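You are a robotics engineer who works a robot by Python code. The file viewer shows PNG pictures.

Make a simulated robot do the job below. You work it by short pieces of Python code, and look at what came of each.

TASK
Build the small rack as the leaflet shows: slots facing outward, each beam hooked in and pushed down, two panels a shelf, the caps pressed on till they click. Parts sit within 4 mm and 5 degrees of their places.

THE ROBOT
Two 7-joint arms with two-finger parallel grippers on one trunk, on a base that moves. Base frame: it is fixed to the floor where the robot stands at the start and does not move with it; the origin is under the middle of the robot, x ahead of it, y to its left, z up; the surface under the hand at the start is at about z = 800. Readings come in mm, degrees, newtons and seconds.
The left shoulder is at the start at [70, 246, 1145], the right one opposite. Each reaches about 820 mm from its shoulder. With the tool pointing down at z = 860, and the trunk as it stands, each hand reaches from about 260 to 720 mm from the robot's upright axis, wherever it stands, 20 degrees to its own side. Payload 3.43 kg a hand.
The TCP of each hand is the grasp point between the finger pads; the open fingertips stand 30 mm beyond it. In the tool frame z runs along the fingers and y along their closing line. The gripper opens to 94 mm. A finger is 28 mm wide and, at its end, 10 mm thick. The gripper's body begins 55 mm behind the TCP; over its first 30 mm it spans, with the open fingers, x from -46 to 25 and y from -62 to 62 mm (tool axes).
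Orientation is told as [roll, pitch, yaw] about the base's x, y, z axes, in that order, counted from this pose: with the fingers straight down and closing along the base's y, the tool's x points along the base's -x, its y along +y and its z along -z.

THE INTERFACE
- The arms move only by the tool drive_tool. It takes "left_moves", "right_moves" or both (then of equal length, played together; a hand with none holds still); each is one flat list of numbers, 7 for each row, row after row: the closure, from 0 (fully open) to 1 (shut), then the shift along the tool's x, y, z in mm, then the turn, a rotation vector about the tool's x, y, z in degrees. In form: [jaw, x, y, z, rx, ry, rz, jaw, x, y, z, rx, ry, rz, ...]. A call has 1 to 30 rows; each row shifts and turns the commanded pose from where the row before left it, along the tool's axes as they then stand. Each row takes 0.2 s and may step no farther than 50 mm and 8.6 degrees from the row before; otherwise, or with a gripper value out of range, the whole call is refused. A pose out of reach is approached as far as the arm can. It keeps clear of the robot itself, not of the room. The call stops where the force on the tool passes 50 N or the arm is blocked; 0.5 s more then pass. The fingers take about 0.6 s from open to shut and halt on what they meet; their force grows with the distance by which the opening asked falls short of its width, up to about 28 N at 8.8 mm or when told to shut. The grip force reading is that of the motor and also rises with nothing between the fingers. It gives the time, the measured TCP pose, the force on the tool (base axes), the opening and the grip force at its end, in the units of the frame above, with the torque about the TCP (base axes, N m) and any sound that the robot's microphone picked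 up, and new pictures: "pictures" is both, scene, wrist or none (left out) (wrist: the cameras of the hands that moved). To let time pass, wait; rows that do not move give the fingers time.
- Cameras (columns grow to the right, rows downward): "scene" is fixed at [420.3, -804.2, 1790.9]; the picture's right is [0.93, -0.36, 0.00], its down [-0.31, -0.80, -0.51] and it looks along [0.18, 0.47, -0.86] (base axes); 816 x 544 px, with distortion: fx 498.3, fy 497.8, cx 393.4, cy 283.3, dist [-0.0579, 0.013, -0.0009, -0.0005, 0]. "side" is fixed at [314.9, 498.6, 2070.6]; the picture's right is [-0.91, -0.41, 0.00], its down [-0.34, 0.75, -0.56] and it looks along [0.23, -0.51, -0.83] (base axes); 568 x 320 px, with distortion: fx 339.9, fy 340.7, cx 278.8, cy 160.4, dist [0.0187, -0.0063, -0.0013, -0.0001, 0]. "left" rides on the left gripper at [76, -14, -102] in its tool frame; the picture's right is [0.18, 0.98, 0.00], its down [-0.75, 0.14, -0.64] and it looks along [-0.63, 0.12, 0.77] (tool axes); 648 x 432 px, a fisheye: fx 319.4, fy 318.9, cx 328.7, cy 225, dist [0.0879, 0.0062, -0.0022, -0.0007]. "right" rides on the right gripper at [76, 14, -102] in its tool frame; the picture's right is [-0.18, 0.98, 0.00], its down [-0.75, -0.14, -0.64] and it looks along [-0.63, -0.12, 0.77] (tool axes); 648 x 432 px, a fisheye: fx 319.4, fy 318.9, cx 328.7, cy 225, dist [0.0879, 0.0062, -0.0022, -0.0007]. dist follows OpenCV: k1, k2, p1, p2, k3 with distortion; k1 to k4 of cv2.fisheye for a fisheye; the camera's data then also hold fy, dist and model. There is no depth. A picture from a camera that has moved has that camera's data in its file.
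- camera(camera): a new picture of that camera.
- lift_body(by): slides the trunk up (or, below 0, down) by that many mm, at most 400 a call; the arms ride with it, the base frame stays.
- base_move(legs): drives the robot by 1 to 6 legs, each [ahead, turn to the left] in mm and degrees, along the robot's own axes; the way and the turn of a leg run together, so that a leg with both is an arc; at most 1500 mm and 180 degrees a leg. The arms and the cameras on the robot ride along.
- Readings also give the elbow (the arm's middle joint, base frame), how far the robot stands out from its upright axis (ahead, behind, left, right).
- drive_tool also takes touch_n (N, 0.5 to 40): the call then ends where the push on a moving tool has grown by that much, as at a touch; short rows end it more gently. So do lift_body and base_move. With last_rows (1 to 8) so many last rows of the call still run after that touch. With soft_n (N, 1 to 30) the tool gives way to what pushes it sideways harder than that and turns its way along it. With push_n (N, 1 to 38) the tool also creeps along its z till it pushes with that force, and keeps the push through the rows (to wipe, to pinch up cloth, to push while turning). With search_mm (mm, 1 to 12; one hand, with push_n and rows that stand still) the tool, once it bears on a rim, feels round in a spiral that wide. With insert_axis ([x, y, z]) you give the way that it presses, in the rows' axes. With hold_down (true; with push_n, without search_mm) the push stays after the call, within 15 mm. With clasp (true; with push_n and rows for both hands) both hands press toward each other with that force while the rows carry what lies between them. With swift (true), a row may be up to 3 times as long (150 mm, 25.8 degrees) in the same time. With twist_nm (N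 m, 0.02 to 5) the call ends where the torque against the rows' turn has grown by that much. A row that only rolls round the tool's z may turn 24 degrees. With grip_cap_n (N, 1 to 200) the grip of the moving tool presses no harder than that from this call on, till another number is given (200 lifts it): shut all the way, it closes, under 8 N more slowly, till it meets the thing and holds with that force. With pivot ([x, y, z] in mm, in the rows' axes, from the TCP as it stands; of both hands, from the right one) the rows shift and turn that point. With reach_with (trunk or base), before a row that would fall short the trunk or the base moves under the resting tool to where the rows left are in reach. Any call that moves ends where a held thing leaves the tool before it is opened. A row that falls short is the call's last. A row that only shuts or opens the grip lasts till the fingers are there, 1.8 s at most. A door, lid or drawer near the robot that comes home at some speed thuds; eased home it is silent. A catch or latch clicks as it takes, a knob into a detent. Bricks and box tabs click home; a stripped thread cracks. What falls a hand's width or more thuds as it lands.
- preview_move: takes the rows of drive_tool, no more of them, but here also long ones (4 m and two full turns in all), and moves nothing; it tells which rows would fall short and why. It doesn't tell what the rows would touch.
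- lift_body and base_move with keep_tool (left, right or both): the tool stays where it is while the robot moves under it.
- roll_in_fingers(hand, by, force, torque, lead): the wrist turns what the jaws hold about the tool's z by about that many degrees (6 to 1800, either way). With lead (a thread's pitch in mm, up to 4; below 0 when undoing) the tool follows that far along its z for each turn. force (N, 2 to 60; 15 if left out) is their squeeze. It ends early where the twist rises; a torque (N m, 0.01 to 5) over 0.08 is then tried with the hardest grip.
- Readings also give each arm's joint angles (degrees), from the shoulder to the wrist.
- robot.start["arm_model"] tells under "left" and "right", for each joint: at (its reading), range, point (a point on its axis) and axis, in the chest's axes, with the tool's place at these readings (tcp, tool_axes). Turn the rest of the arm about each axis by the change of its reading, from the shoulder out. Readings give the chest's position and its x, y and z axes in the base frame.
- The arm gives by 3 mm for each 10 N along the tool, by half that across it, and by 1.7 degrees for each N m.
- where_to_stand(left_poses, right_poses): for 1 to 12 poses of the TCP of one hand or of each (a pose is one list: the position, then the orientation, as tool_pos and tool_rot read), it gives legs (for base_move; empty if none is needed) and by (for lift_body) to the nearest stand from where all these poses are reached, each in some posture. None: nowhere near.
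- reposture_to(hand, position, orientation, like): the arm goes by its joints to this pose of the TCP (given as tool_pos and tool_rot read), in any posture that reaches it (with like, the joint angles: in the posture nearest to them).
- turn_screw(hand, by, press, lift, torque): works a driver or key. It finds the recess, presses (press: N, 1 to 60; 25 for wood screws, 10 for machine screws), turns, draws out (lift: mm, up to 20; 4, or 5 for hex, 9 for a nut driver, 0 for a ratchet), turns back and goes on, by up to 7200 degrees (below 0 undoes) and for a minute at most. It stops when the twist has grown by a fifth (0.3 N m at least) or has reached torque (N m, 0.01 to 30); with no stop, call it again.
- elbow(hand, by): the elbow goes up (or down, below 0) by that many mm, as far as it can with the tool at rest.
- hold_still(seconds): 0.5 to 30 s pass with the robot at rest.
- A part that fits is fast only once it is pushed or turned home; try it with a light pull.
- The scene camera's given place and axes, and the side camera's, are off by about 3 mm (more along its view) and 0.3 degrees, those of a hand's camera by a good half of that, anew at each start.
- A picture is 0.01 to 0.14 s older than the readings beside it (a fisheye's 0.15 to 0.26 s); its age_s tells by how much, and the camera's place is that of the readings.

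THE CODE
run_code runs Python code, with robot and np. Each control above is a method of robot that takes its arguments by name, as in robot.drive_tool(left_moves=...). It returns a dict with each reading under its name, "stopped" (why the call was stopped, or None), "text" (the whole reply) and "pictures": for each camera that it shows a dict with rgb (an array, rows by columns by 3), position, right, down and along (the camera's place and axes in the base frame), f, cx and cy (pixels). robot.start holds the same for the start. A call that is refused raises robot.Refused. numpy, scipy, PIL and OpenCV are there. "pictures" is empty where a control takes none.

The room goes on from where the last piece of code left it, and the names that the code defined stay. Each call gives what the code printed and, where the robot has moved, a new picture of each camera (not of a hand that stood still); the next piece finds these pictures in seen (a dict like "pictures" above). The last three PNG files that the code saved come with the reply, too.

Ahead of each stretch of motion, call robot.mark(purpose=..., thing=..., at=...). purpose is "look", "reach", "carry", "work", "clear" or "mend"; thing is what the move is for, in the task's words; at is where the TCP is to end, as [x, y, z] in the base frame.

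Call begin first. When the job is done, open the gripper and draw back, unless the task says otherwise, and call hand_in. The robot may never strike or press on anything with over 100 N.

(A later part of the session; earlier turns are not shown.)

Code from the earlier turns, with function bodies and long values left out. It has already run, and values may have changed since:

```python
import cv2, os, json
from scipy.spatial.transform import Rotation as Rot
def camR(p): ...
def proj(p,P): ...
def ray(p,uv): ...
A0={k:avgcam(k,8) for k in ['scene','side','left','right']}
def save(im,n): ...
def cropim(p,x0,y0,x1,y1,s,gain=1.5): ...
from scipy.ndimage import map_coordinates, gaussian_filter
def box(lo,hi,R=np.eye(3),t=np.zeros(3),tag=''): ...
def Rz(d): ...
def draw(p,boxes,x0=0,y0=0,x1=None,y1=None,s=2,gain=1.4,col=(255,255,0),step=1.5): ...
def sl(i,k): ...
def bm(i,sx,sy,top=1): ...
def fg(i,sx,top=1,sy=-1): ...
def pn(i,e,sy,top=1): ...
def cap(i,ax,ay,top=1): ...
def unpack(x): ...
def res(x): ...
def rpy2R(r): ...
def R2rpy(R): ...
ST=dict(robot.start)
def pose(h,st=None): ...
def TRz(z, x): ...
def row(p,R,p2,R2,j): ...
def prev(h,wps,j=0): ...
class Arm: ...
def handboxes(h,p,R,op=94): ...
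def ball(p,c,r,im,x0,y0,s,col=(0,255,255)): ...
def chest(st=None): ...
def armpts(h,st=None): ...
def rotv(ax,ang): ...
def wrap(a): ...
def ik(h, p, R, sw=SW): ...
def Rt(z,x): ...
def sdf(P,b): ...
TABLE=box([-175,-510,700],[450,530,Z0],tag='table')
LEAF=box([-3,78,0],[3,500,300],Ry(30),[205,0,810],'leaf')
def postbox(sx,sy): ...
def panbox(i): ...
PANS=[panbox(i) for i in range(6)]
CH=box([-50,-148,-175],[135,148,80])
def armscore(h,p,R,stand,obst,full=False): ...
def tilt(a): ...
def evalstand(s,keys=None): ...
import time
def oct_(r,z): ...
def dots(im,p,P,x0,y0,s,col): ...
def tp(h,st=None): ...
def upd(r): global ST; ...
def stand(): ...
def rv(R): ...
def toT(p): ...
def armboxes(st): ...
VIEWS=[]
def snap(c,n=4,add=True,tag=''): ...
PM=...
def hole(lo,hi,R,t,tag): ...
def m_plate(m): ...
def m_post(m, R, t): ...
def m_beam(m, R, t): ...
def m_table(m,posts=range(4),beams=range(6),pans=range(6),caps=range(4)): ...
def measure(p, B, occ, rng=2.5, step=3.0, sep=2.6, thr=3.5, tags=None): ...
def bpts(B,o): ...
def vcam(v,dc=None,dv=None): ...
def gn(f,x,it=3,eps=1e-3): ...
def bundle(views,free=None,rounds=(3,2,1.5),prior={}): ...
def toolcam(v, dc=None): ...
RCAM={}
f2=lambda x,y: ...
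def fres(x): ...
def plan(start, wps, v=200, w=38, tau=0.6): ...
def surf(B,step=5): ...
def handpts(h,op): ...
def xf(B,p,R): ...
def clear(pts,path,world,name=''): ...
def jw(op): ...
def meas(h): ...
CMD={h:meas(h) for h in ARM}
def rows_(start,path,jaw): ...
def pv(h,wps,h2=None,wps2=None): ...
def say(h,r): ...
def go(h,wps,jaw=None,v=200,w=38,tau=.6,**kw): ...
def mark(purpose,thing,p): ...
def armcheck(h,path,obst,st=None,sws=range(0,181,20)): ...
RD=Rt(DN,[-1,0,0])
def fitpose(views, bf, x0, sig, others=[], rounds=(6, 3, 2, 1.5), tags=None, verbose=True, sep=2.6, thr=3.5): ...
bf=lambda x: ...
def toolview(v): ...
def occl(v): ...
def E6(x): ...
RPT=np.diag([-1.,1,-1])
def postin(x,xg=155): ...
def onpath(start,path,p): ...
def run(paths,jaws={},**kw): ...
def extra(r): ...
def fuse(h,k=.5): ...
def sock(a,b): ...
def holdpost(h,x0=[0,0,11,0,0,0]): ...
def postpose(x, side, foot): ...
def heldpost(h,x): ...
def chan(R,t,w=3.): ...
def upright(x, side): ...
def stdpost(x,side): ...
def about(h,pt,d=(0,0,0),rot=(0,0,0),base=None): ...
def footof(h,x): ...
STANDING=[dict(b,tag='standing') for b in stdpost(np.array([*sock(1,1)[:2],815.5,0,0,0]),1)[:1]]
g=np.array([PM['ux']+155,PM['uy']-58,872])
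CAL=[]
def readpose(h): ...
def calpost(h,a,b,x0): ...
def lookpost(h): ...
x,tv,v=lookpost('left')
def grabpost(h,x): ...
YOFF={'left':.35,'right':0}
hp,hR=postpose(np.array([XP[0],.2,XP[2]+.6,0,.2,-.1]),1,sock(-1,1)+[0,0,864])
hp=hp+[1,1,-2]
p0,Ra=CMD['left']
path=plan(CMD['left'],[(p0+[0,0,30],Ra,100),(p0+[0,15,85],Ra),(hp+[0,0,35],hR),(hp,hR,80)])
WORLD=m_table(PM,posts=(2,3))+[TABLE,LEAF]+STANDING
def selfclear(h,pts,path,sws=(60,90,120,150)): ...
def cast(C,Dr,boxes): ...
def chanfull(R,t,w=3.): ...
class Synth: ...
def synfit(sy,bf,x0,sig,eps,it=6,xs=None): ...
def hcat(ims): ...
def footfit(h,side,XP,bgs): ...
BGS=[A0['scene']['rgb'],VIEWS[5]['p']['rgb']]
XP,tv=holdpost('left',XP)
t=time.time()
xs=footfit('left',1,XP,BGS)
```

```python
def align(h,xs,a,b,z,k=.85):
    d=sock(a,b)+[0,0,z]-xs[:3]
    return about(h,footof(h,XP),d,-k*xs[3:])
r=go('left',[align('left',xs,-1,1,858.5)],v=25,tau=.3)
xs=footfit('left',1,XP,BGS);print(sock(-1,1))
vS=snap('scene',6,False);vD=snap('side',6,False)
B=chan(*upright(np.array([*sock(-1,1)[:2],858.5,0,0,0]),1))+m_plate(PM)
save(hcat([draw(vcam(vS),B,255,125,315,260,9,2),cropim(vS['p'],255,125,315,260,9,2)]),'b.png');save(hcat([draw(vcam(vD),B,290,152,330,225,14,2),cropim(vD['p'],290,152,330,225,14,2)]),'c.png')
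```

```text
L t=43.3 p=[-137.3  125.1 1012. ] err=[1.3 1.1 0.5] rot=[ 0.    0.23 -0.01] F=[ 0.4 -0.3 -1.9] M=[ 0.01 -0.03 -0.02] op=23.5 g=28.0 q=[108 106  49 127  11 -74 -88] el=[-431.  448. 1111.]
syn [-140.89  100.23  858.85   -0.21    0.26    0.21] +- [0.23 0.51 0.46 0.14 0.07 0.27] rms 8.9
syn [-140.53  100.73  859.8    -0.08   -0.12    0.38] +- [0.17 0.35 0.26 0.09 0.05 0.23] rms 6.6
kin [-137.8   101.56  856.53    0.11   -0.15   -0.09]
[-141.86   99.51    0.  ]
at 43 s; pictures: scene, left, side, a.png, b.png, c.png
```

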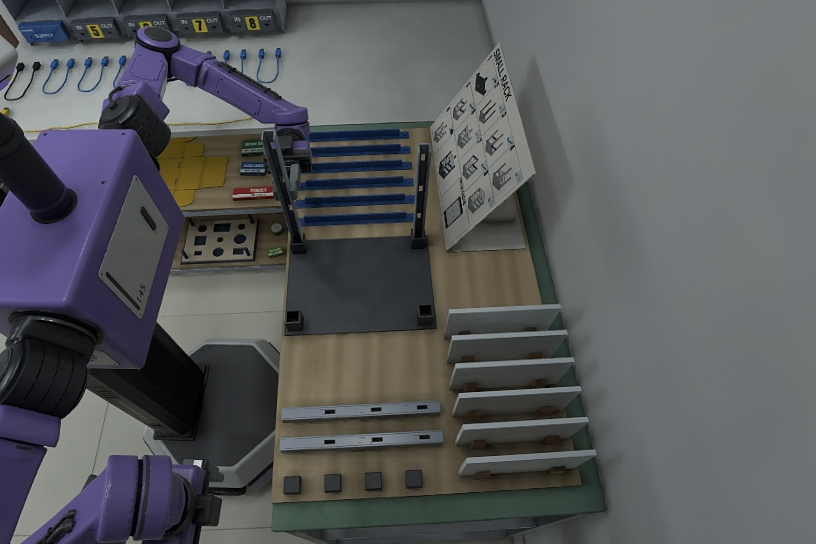

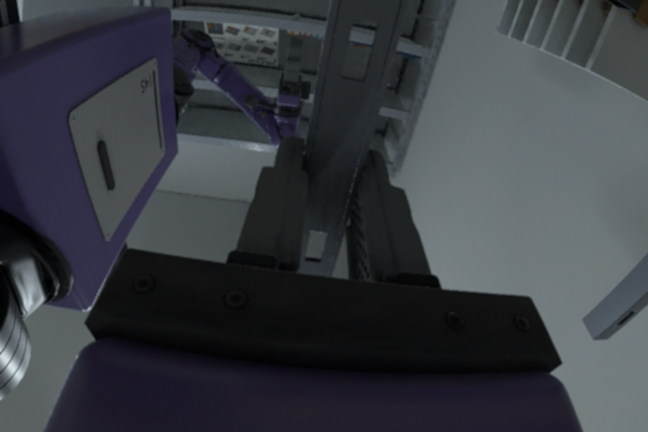

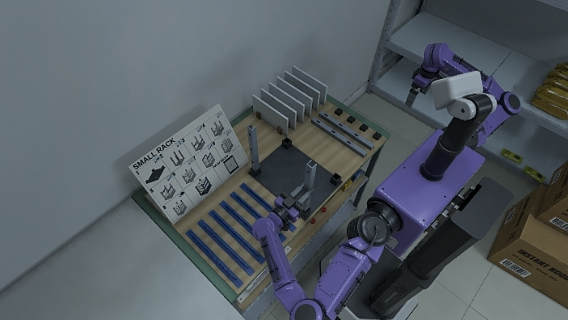

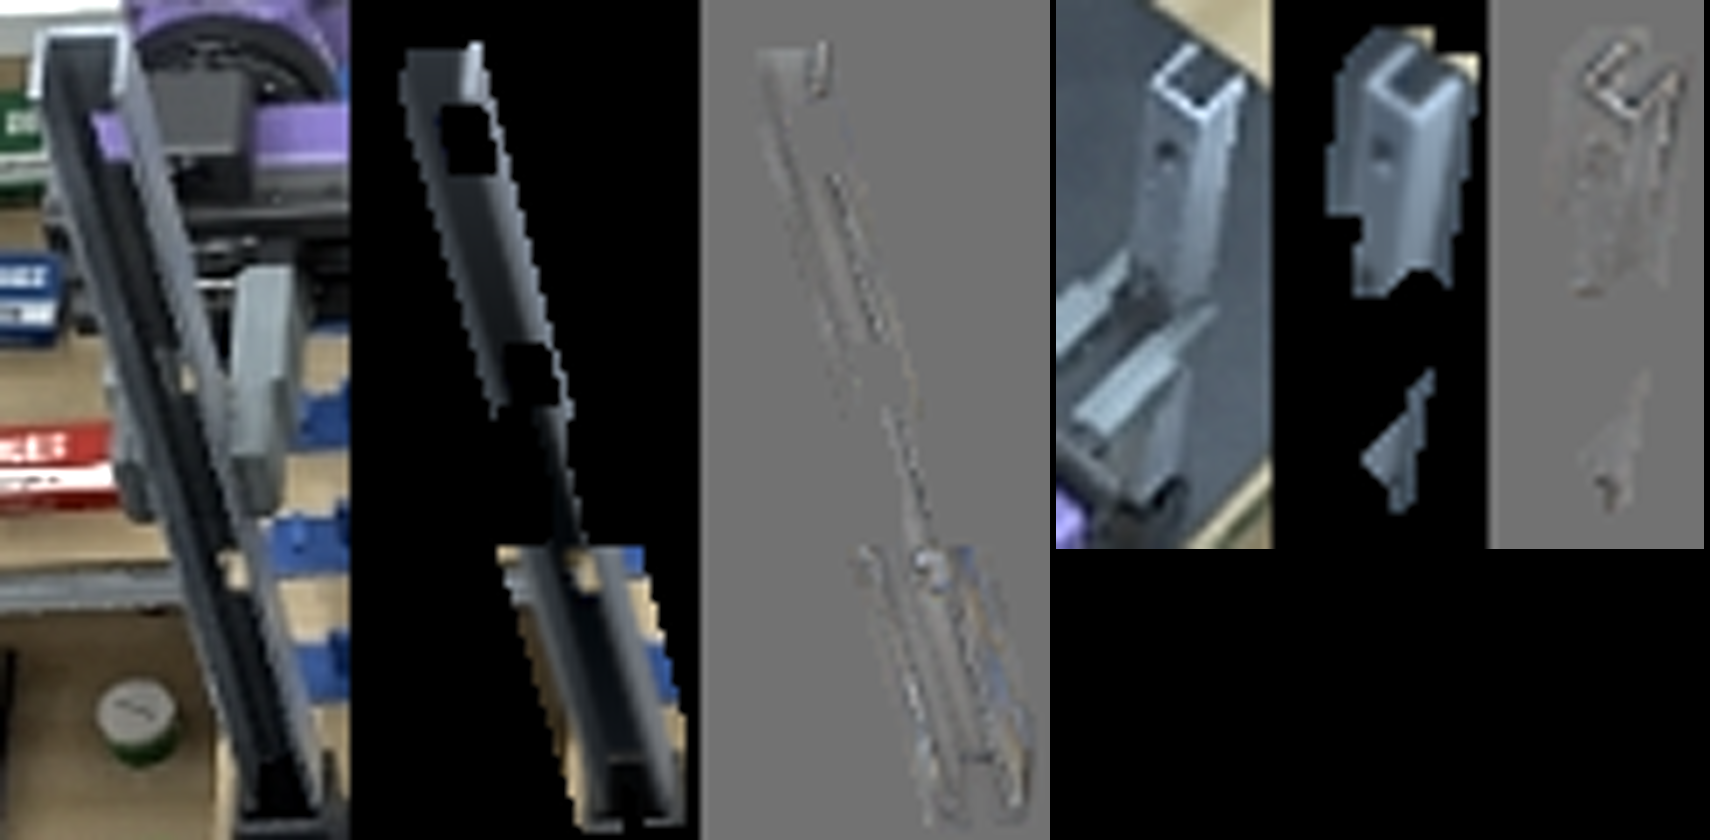

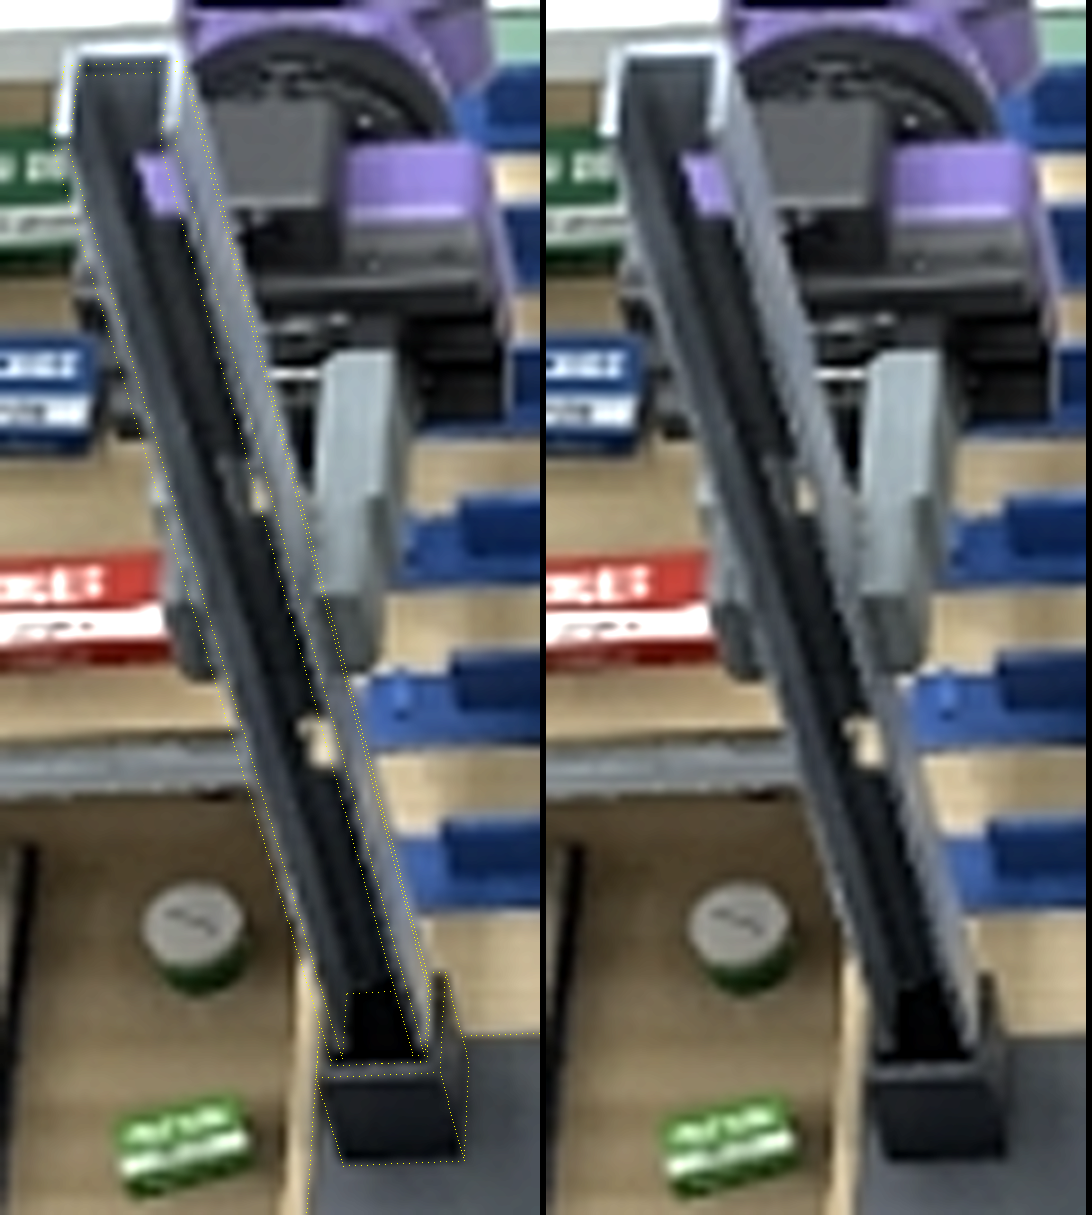

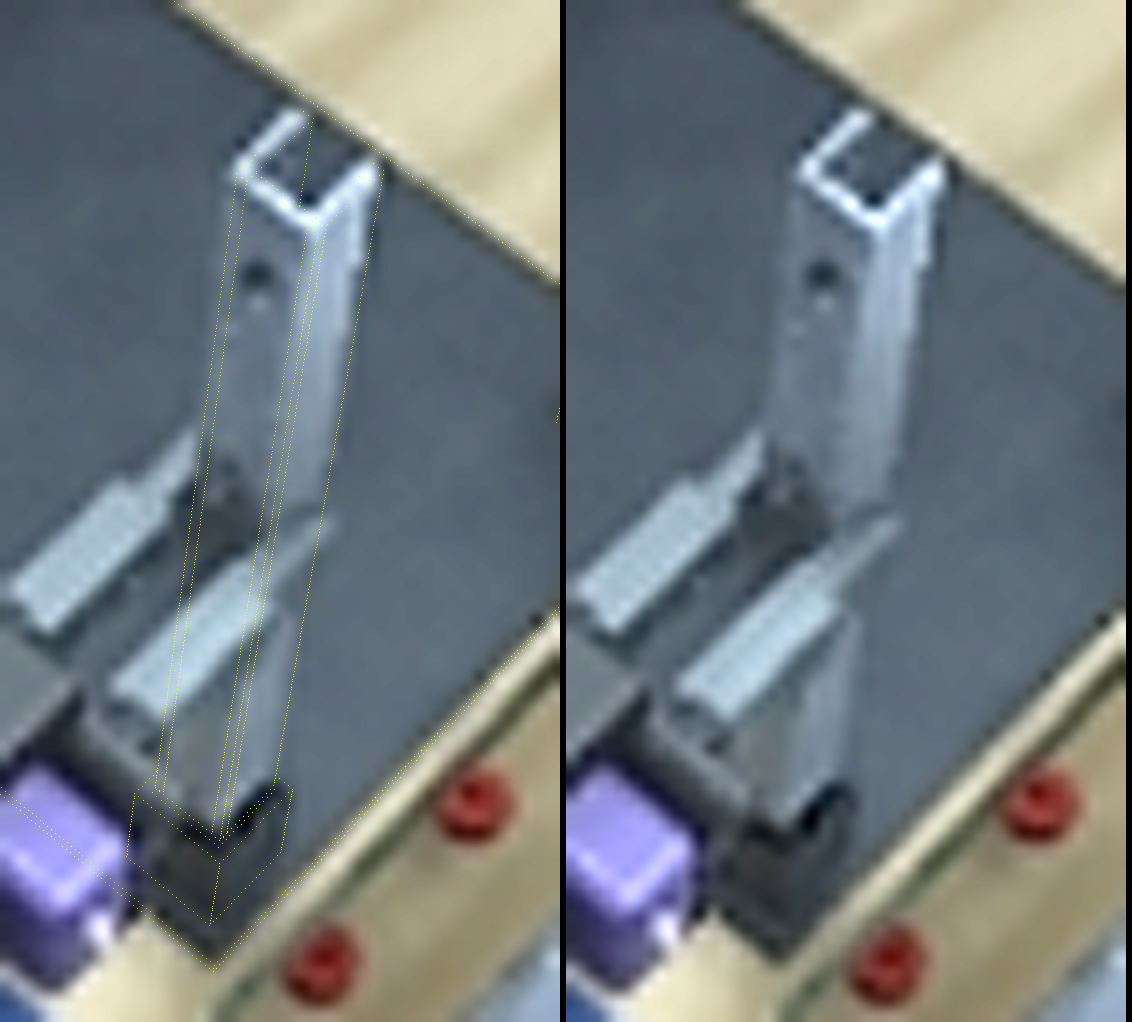

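```python
def insertpost(h,d,zfoot):
    p,R=CMD[h];d=np.array([d[0],d[1],0]);z_h=p[2];depth=zfoot-815.5
    r=go(h,[(p+d+[0,0,-1],R,10),(p+d+[0,0,-depth-4],R,25)],tau=.1,touch_n=5)
    s=z_h-CMD[h][0][2];print('sunk',s,'of',depth);return abs(s-depth)<3.5
def leavepost(h,a,b):
    p,R=CMD[h];mark('work','upright',p-[0,0,3])
    run({h:[(p-[0,0,2],R),(p-[0,0,4],R),(p-[0,0,4],R),(p-[0,0,.5],R)]})
    mark('clear','upright',p+[0,50*b,0]);run({h:[CMD[h]]},{h:jw(44)});fuse(h)
    calpost(h,a,b,XP);STANDING.append(dict(stdpost(np.array([*sock(a,b)[:2],815.5,0,0,0]),b)[0],tag='standing'))
if insertpost('left',[-1.1,-1],859.8):
    leavepost('left',-1,1);p,R=CMD['left'];r=go('left',[(p+[0,52,0],R)],v=120,tau=.4);fuse('left')
```

```text
L t=46.2 p=[-139.   123.4  967.2] err=[0.7 0.4 0. ] rot=[-0.3   0.14 -0.11] F=[-1.2  0.   0.7] M=[-0.04  0.1  -0.02] op=23.5 g=27.2 q=[107 101  41 123  14 -73 -99] el=[-406.  448. 1114.]
   >> stopped in row 11 (left hand): the force on the tool changed by as much as was asked; the commanded pose now lies on the row's line, as far along as the tool got
sunk 44.29906985501191 of 44.299999999999955
L t=47.5 p=[-138.3  124.8  968. ] err=[1.4 1.8 1.3] rot=[ 0.11  0.25 -0.01] F=[-1.3  1.9 -1.5] M=[0.12 0.22 0.  ] op=23.5 g=28.0 q=[107 101  41 123  13 -73 -99] el=[-406.  448. 1114.]
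L t=48.1 p=[-138.   124.4  967.9] err=[1.7 1.4 1.2] rot=[-0.15 -0.05 -0.01] F=[ 0.3  0.4 -0.1] M=[ 0.01 -0.04  0.03] op=44.6 g=0.0 q=[ 107  101   40  123   14  -73 -100] el=[-406.  448. 1114.]
   >> left_mean force: [-0.43, 0.71, -0.69]
   >> right_mean force: [-0.05, -0.27, 0.27]
fit [-0.1   0.64 10.74 -0.57  0.9  -0.81] +- [0.08 0.04 0.2  0.18 0.26 0.05] n [300] med 0.11
true-read [-3.96 -1.28  2.38] [-0.21 -0.14 -0.55]
L t=50.0 p=[-140.3  175.6  967.1] err=[-1.4 -0.1 -0.2] rot=[-0.    0.04 -0.1 ] F=[-1.5  0.2 -1. ] M=[-0.03  0.01 -0.02] op=44.6 g=0.0 q=[106 106  44 117  15 -85 -92] el=[-434.  445. 1108.]
at 50 s; pictures: scene, left, side
```

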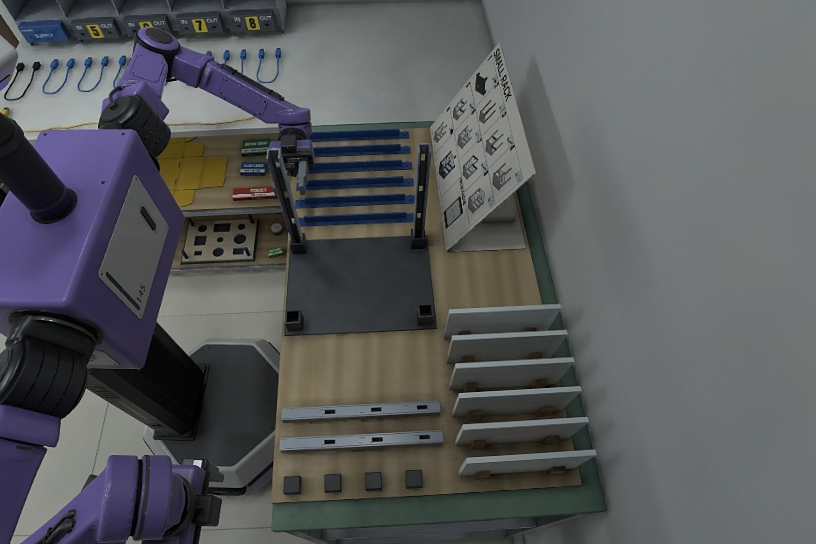

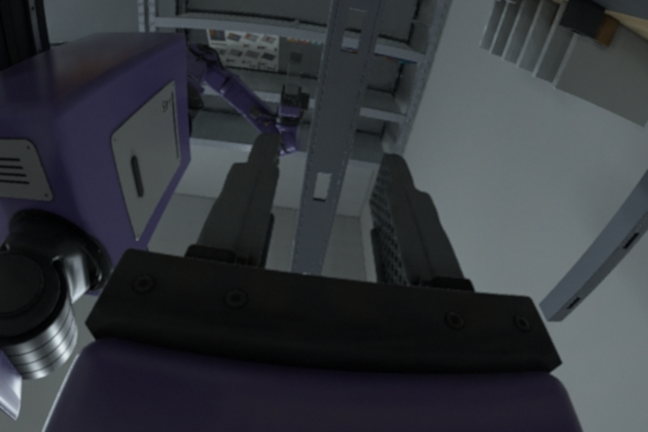

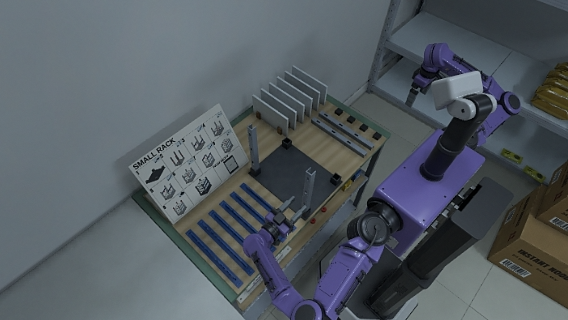

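```python
CMD['right']=readpose('right')
g=np.array([PM['ux']+166,PM['uy']-116,872]);RG=Rz(PM['uyaw'])@RD
path=plan(CMD['right'],[(g+[-5,-5,55],RG),(g,RG,120)],v=220,w=40)
WORLD=m_table(PM,posts=(2,3))+[TABLE,LEAF]+STANDING
clear(handpts('right',44),path,WORLD,'hand')
hp,hR=postpose(np.array([11,0,11,0,0,0.]),-1,sock(1,-1)+[0,0,864]);hp2,_=postpose(np.array([0,0,11,0,0,0.]),-1,sock(-1,-1)+[0,0,864])
wps=[(g,RG),(g-[0,0,28],RG),(g+[0,0,60],RG),(hp+[0,0,35],hR),(hp-[0,0,49],hR),(hp-[0,50,49],hR),(g+[-11,-58,40],RG),(g+[-11,-58,-28],RG),(g+[-11,-58,60],RG),(hp2+[0,0,35],hR),(hp2-[0,0,49],hR),(hp2-[0,50,49],hR)]
pv('right',wps);armcheck('right',wps,[TABLE]+PANS)
clear(handpts('right',44),wps[4:6],WORLD,'hand')
mark('reach','upright',[g[0],g[1],844])
r=run({'right':path},{'right':jw(44)});fuse('right')
def lookpost(h,dx=0):
    v=snap(h,5,False);tv=toolview(v)
    x=fitpose([tv],postin,[dx,0,CMD[h][0][2]-834,0,0,0],[5,5,1.5,.2,.3,1],rounds=(8,5,3,2,1.5));return x,tv,v
x,tv,v=lookpost('right',11);print('tcp by picture',np.array([PM['ux']+155,PM['uy']-116,834])-CMD['right'][1]@x[:3],'read',readpose('right')[0])
save(draw(vcam(tv),postin(x),200,0,480,290,3,2.2),'a.png')
```

```text
clear hand 13 {'post': (12.6, 12, [14.0, -22.0, 30.0])}
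preview right every row is in reach
[   7. -302.  872.] best 43 sw 84.0 [  73   47   96  101  -69 -105   83] ok sw (np.float64(42.0), np.float64(174.0))
[   7. -302.  844.] best 45 sw 84.0 [  71   46   96   99  -73 -101   81] ok sw (np.float64(42.0), np.float64(174.0))
[   7. -302.  932.] best 41 sw 84.0 [  80   48   98  103  -60 -112   87] ok sw (np.float64(48.0), np.float64(174.0))
[ 138. -124. 1065.] best 44 sw 84.0 [ 79  26  96  59  13 -72 -76] ok sw (np.float64(36.0), np.float64(174.0))
[ 138. -124.  981.] best 16 sw 54.0 [ 58  16 126  50 118  82  64] ok sw (np.float64(36.0), np.float64(174.0))
[ 138. -174.  981.] best 16 sw 54.0 [ 57  21 129  50 116  89  62] ok sw (np.float64(36.0), np.float64(174.0))
[  -4. -360.  912.] best 39 sw 84.0 [  75   57  101  105  -63 -110   79] ok sw (np.float64(54.0), np.float64(174.0))
[  -4. -360.  844.] best 42 sw 84.0 [  67   55  100  102  -74 -101   74] ok sw (np.float64(54.0), np.float64(174.0))
[  -4. -360.  932.] best 38 sw 84.0 [  77   57  101  105  -60 -112   81] ok sw (np.float64(54.0), np.float64(174.0))
[-142. -123. 1054.] best 10 sw 66.0 [ 29  59 135 134 127  40  98] ok sw (np.float64(60.0), np.float64(174.0))
[-142. -123.  970.] best 17 sw 66.0 [ 22  57 128 126 130  42  79] ok sw (np.float64(54.0), np.float64(174.0))
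[-142. -173.  970.] best 18 sw 78.0 [ 25  67 126 126 144  48  65] ok sw (np.float64(66.0), np.float64(174.0))
clear hand 2 {'panel': (13.5, 0, [36.0, -30.0, -184.0])}
R t=52.9 p=[   6.4 -302.9  872.5] err=[-0.2 -0.8  0.5] rot=[-0.1   0.2  -0.12] F=[0.7 0.2 0. ] M=[ 0.03  0.02 -0.03] op=43.7 g=0.0 q=[ 99  44  65 100 -62 -84  75] el=[-213. -528. 1172.]
fit [ 9.01  1.94 38.35 -0.   -0.07 -0.19] +- [0.1  0.05 0.29 0.2  0.26 0.06] n [175] med 0.12
tcp by picture [   4.67 -303.99  872.33] read [   6.15 -302.65  873.12]
at 53 s; pictures: scene, right, side, a.png
```

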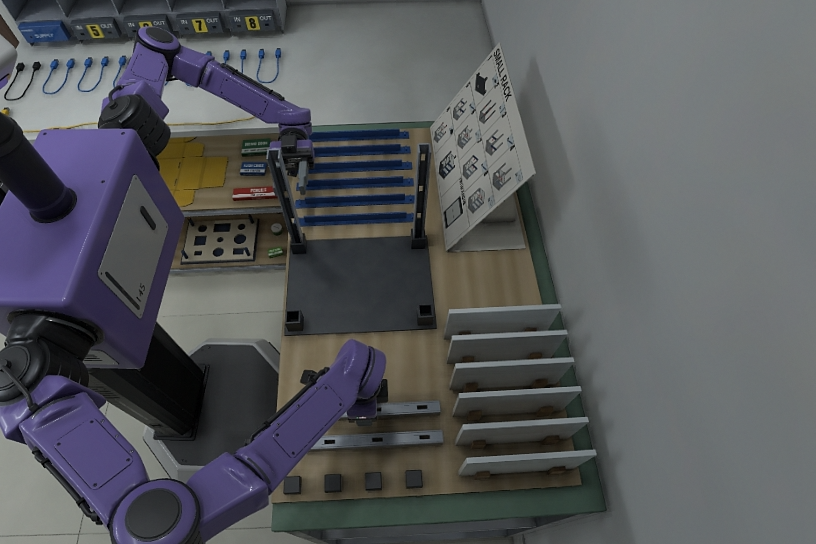

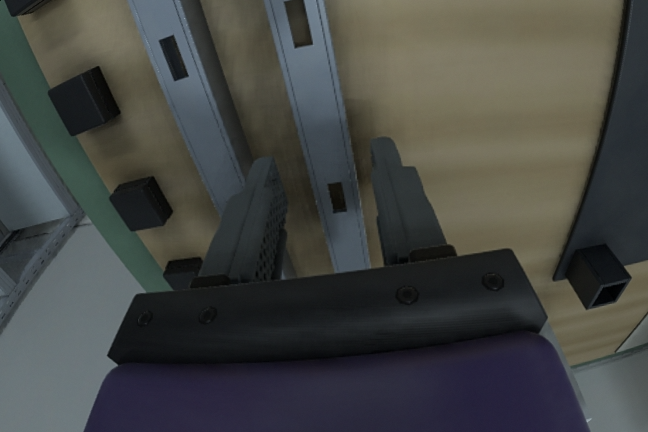

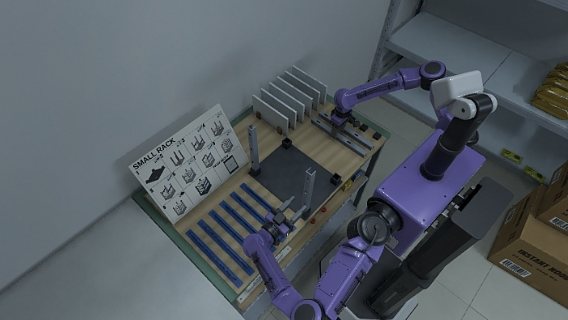

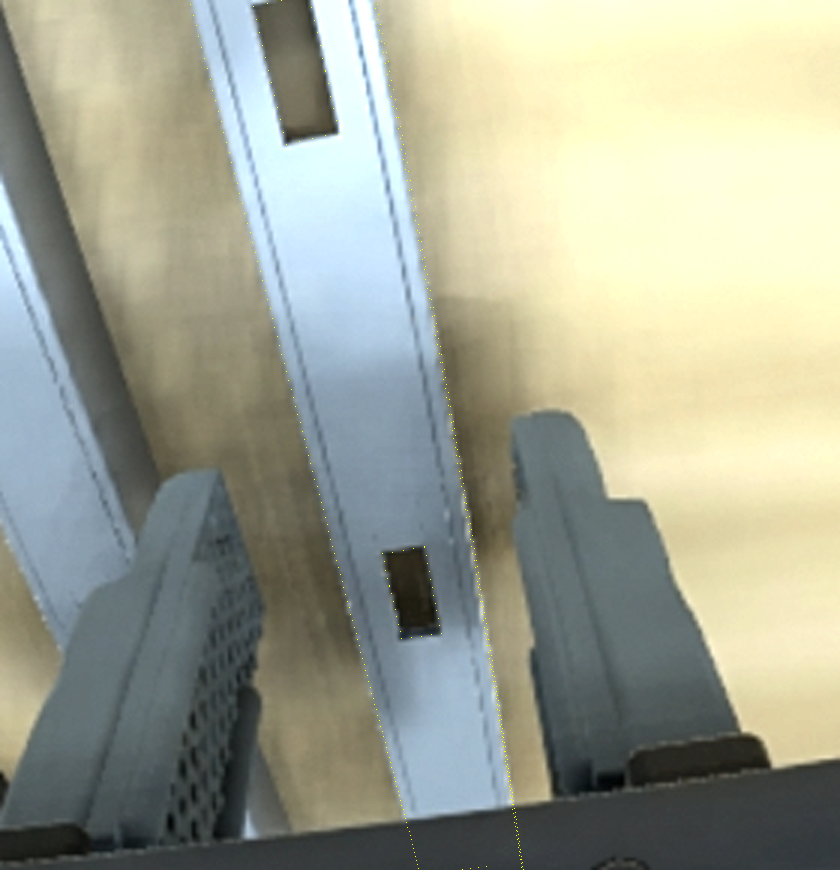

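```python
BGS=[snap('scene',6,False)['p']['rgb'],snap('side',6,False)['p']['rgb']]
x[0]=9;p,R=CMD['right'];CMD_=None
def grabpost(h,x,dx=0):
    p,R=CMD[h];g=p+R@[dx,x[1]-YOFF[h],x[2]-10.5]
    r=go(h,[(g,R)],v=70,tau=.3);r=run({h:[CMD[h]]},{h:1.});fuse(h)
grabpost('right',x,-2)
XP,tv=holdpost('right',[11,0,10.5,0,0,0])
hp,hR=postpose(np.array([XP[0],XP[1],XP[2],0,XP[4],XP[5]*.5]),-1,sock(1,-1)+[0,0,865])
p0,Ra=CMD['right']
path=plan(CMD['right'],[(p0+[0,0,30],Ra,100),(p0+[0,5,110],Ra),(hp+[-10,-10,35],hR),(hp,hR,80)])
WORLD=m_table(PM,posts=(3,))+[TABLE,LEAF]+STANDING
clear(surf(postin(XP)[:1]),path[3:],WORLD,'post');clear(handpts('right',24),path[3:],WORLD,'hand');pv('right',path);selfclear('right',surf(postin(XP)[:1],12),path)
```

```text
R t=54.3 p=[   9.4 -298.8  844.4] err=[0.9 1.7 0. ] rot=[-0.05  0.1  -0.06] F=[-0.3 -0.   0.7] M=[ 0.02 -0.02  0.01] op=43.7 g=0.0 q=[ 96  42  65  98 -65 -81  74] el=[-211. -524. 1157.]
R t=55.0 p=[   9.4 -298.9  844.3] err=[ 0.9  1.6 -0.1] rot=[ 0.05  0.1  -0.06] F=[ 0.3 -0.4  1. ] M=[ 0.04 -0.04  0.  ] op=23.2 g=28.0 q=[ 96  42  65  98 -65 -81  74] el=[-211. -524. 1157.]
   >> left_mean force: [0.25, -0.04, 0.03]
   >> right_mean force: [0.23, -0.14, 0.34]
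fit [11.06  0.68 10.14 -0.03  0.22 -0.35] +- [0.09 0.07 0.26 0.3  0.32 0.07] n [117] med 0.14
clear post 22 {'panel': (14.9, 2, [-144.0, 8.0, 34.0]), 'socket': (8.9, 21, [166.0, 12.0, 33.0])}
clear hand 22 {}
preview right every row is in reach
self {'chest': 213, 60: 118, 90: 140, 120: 140, 150: 140}
at 55 s; pictures: scene, right, side
```

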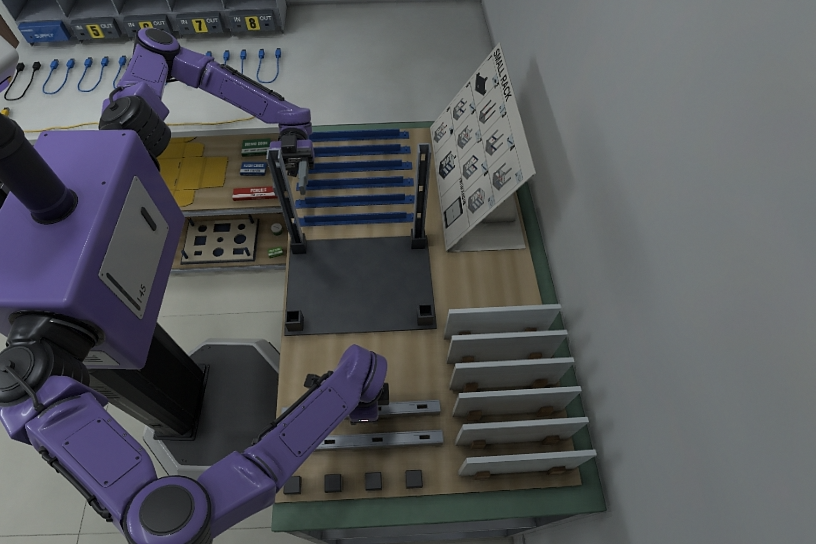

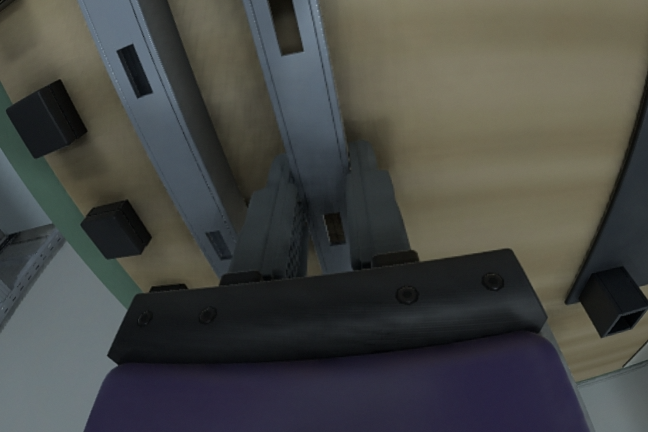

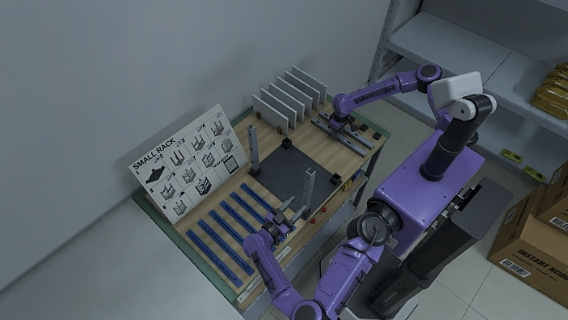

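```python
YOFF['right']=.6
mark('carry','upright',hp-[0,0,49])
r=run({'right':path});fuse('right')
XP,tv=holdpost('right',XP)
xs=footfit('right',-1,XP,BGS);print(sock(1,-1))
vS=snap('scene',6,False);vD=snap('side',6,False)
B=chan(*upright(xs,-1))+m_plate(PM)
save(hcat([draw(vcam(vS),B,405,225,460,335,11,2),cropim(vS['p'],405,225,460,335,11,2)]),'b.png');save(hcat([draw(vcam(vD),B,270,80,310,155,14,2),cropim(vD['p'],270,80,310,155,14,2)]),'c.png')
```

```text
R t=60.4 p=[ 138.9 -123.6 1030.5] err=[ 0.6 -0.7 -0.5] rot=[ 0.16 -0.08  0.25] F=[-0.2  0.3 -1.8] M=[-0.01 -0.03  0.01] op=23.2 g=28.6 q=[ 62  20 123  56 -13 -79 -65] el=[-177. -425. 1030.]
fit [11.44  0.37 10.11  0.01  0.5   0.17] +- [0.09 0.07 0.25 0.3  0.31 0.07] n [115] med 0.06
syn [ 137.27 -100.91  865.45    0.12   -0.      0.39] +- [0.34 0.44 0.43 0.12 0.09 0.27] rms 10.6
syn [ 136.71 -100.31  865.34    0.01   -0.29    0.28] +- [0.27 0.36 0.22 0.09 0.07 0.23] rms 6.7
kin [ 137.37 -102.09  864.34   -0.19    0.31    0.11]
[ 137.61 -101.23    0.  ]
at 60 s; pictures: scene, right, side, a.png, b.png, c.png
```

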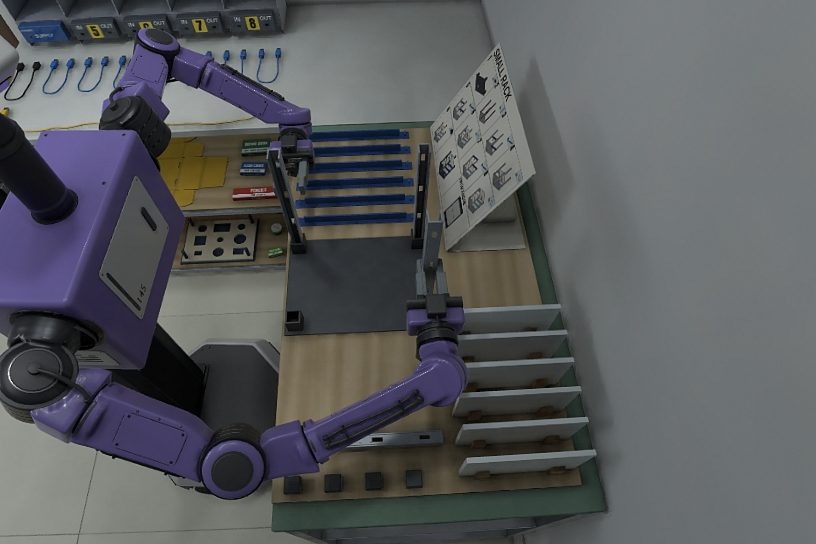

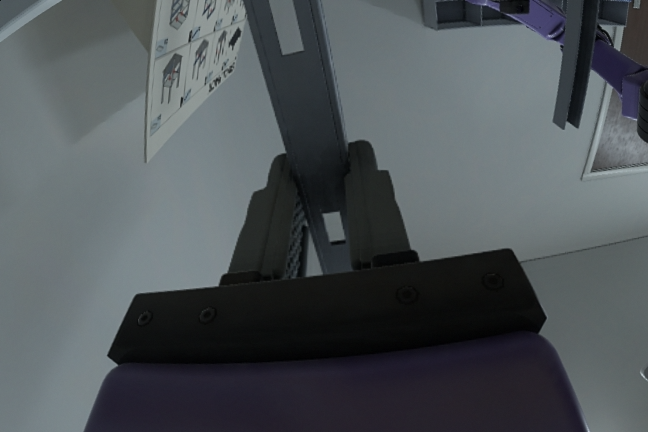

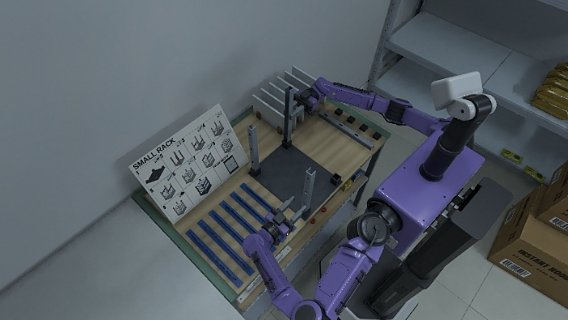

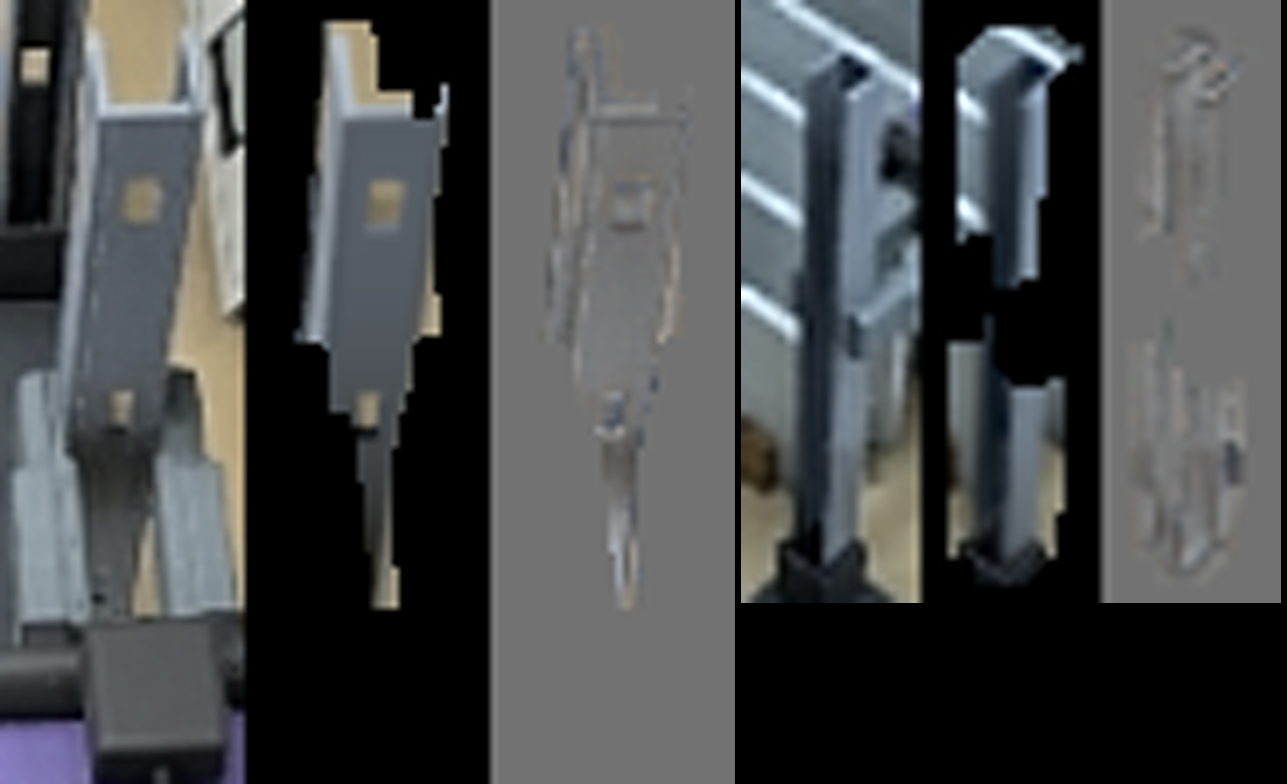

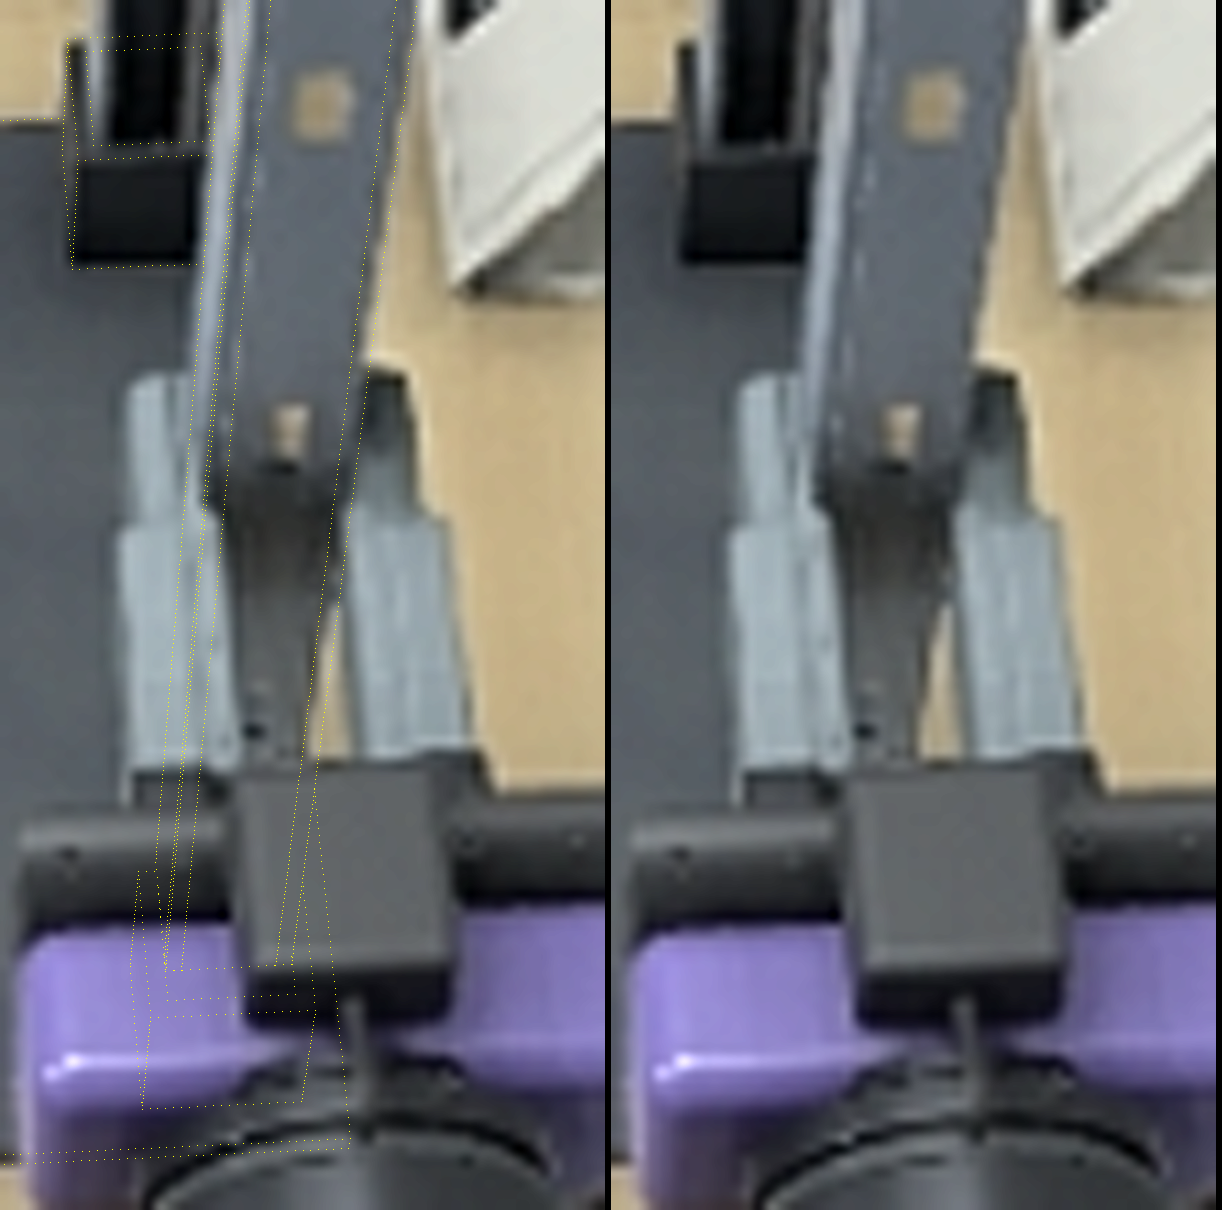

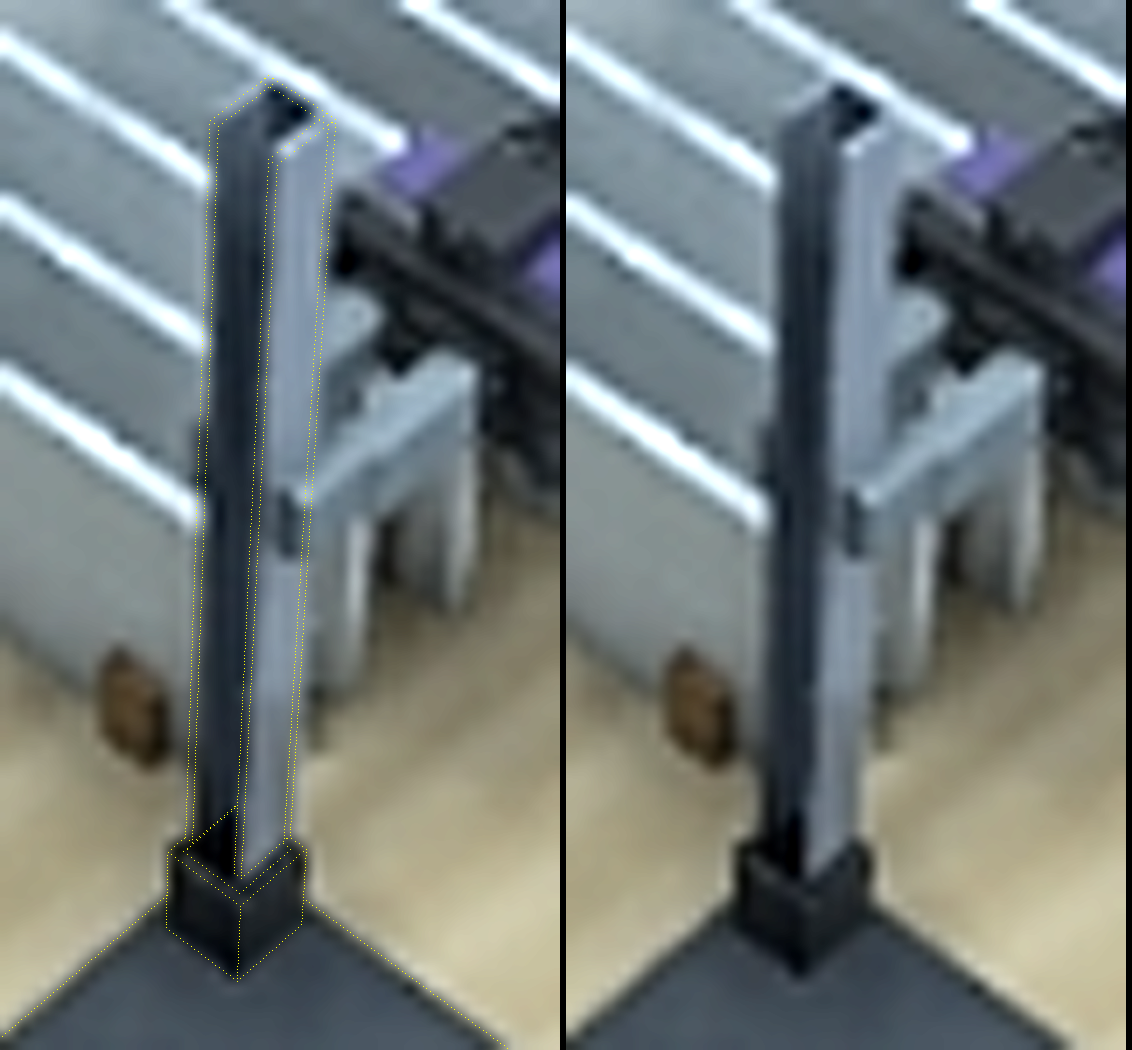

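```python
ok=insertpost('right',[.9,-.8],865.3)
if ok: leavepost('right',1,-1)
```

```text
R t=62.0 p=[ 137.9 -123.4 1020. ] err=[-1.6  0.7  0. ] rot=[0.16 0.03 0.23] F=[0.2 0.9 0.9] M=[ 0.06 -0.11 -0.01] op=23.2 g=27.9 q=[ 62  19 123  54 -12 -79 -66] el=[-179. -422. 1030.]
   >> stopped in row 6 (right hand): the force on the tool changed by as much as was asked; the commanded pose now lies on the row's line, as far along as the tool got
sunk 10.759873073568542 of 49.799999999999955
at 62 s; pictures: scene, right, side
```

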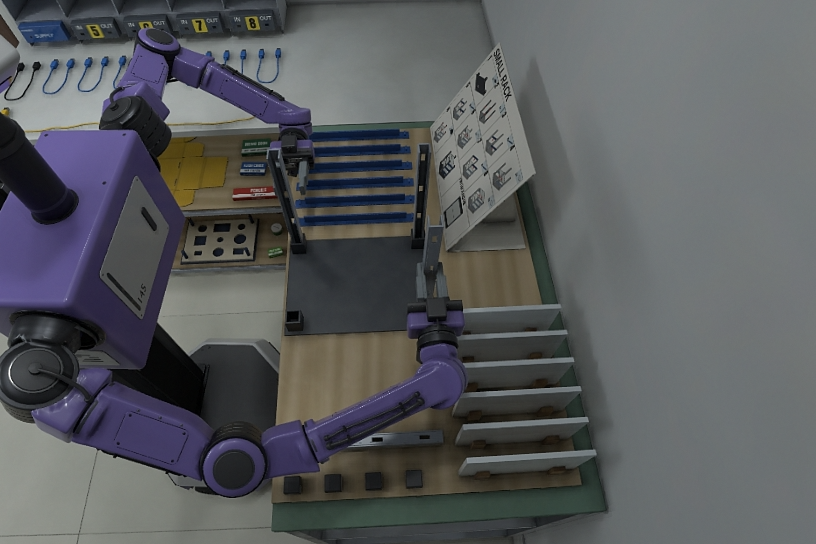

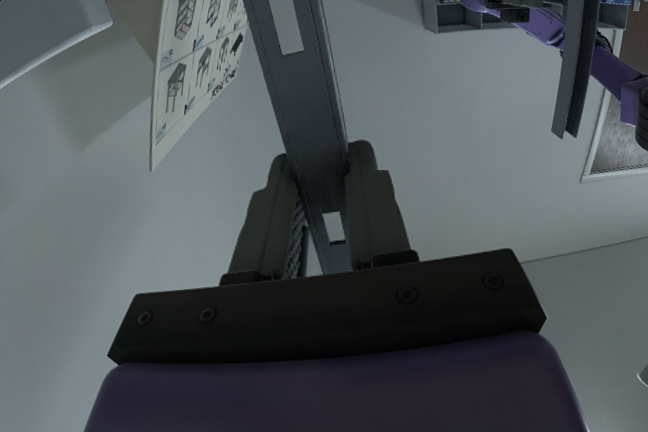

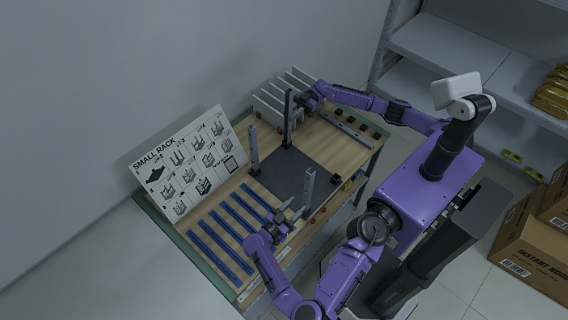

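```python
xs=footfit('right',-1,XP,BGS);print(sock(1,-1),readpose('right')[0])
vD=snap('side',10,False)
B=chan(*upright(np.array([*sock(1,-1)[:2],855.5,0,0,0]),-1))+m_plate(PM)
save(hcat([draw(vcam(vD),B,275,120,300,155,28,2,step=.5),cropim(vD['p'],275,120,300,155,28,2)]),'c.png')
```

```text
syn [ 137.62 -100.88  852.96   -0.27   -0.08   -0.08] +- [0.46 0.51 0.47 0.13 0.11 0.25] rms 8.2
syn [136.   -99.86 853.78   0.09   0.19  -0.06] +- [0.29 0.35 0.32 0.09 0.07 0.22] rms 6.6
kin [ 138.27 -102.89  853.58   -0.19    0.31    0.11]
[ 137.61 -101.23    0.  ] [ 137.72 -123.76 1019.85]
at 62 s; pictures: a.png, c.png
```

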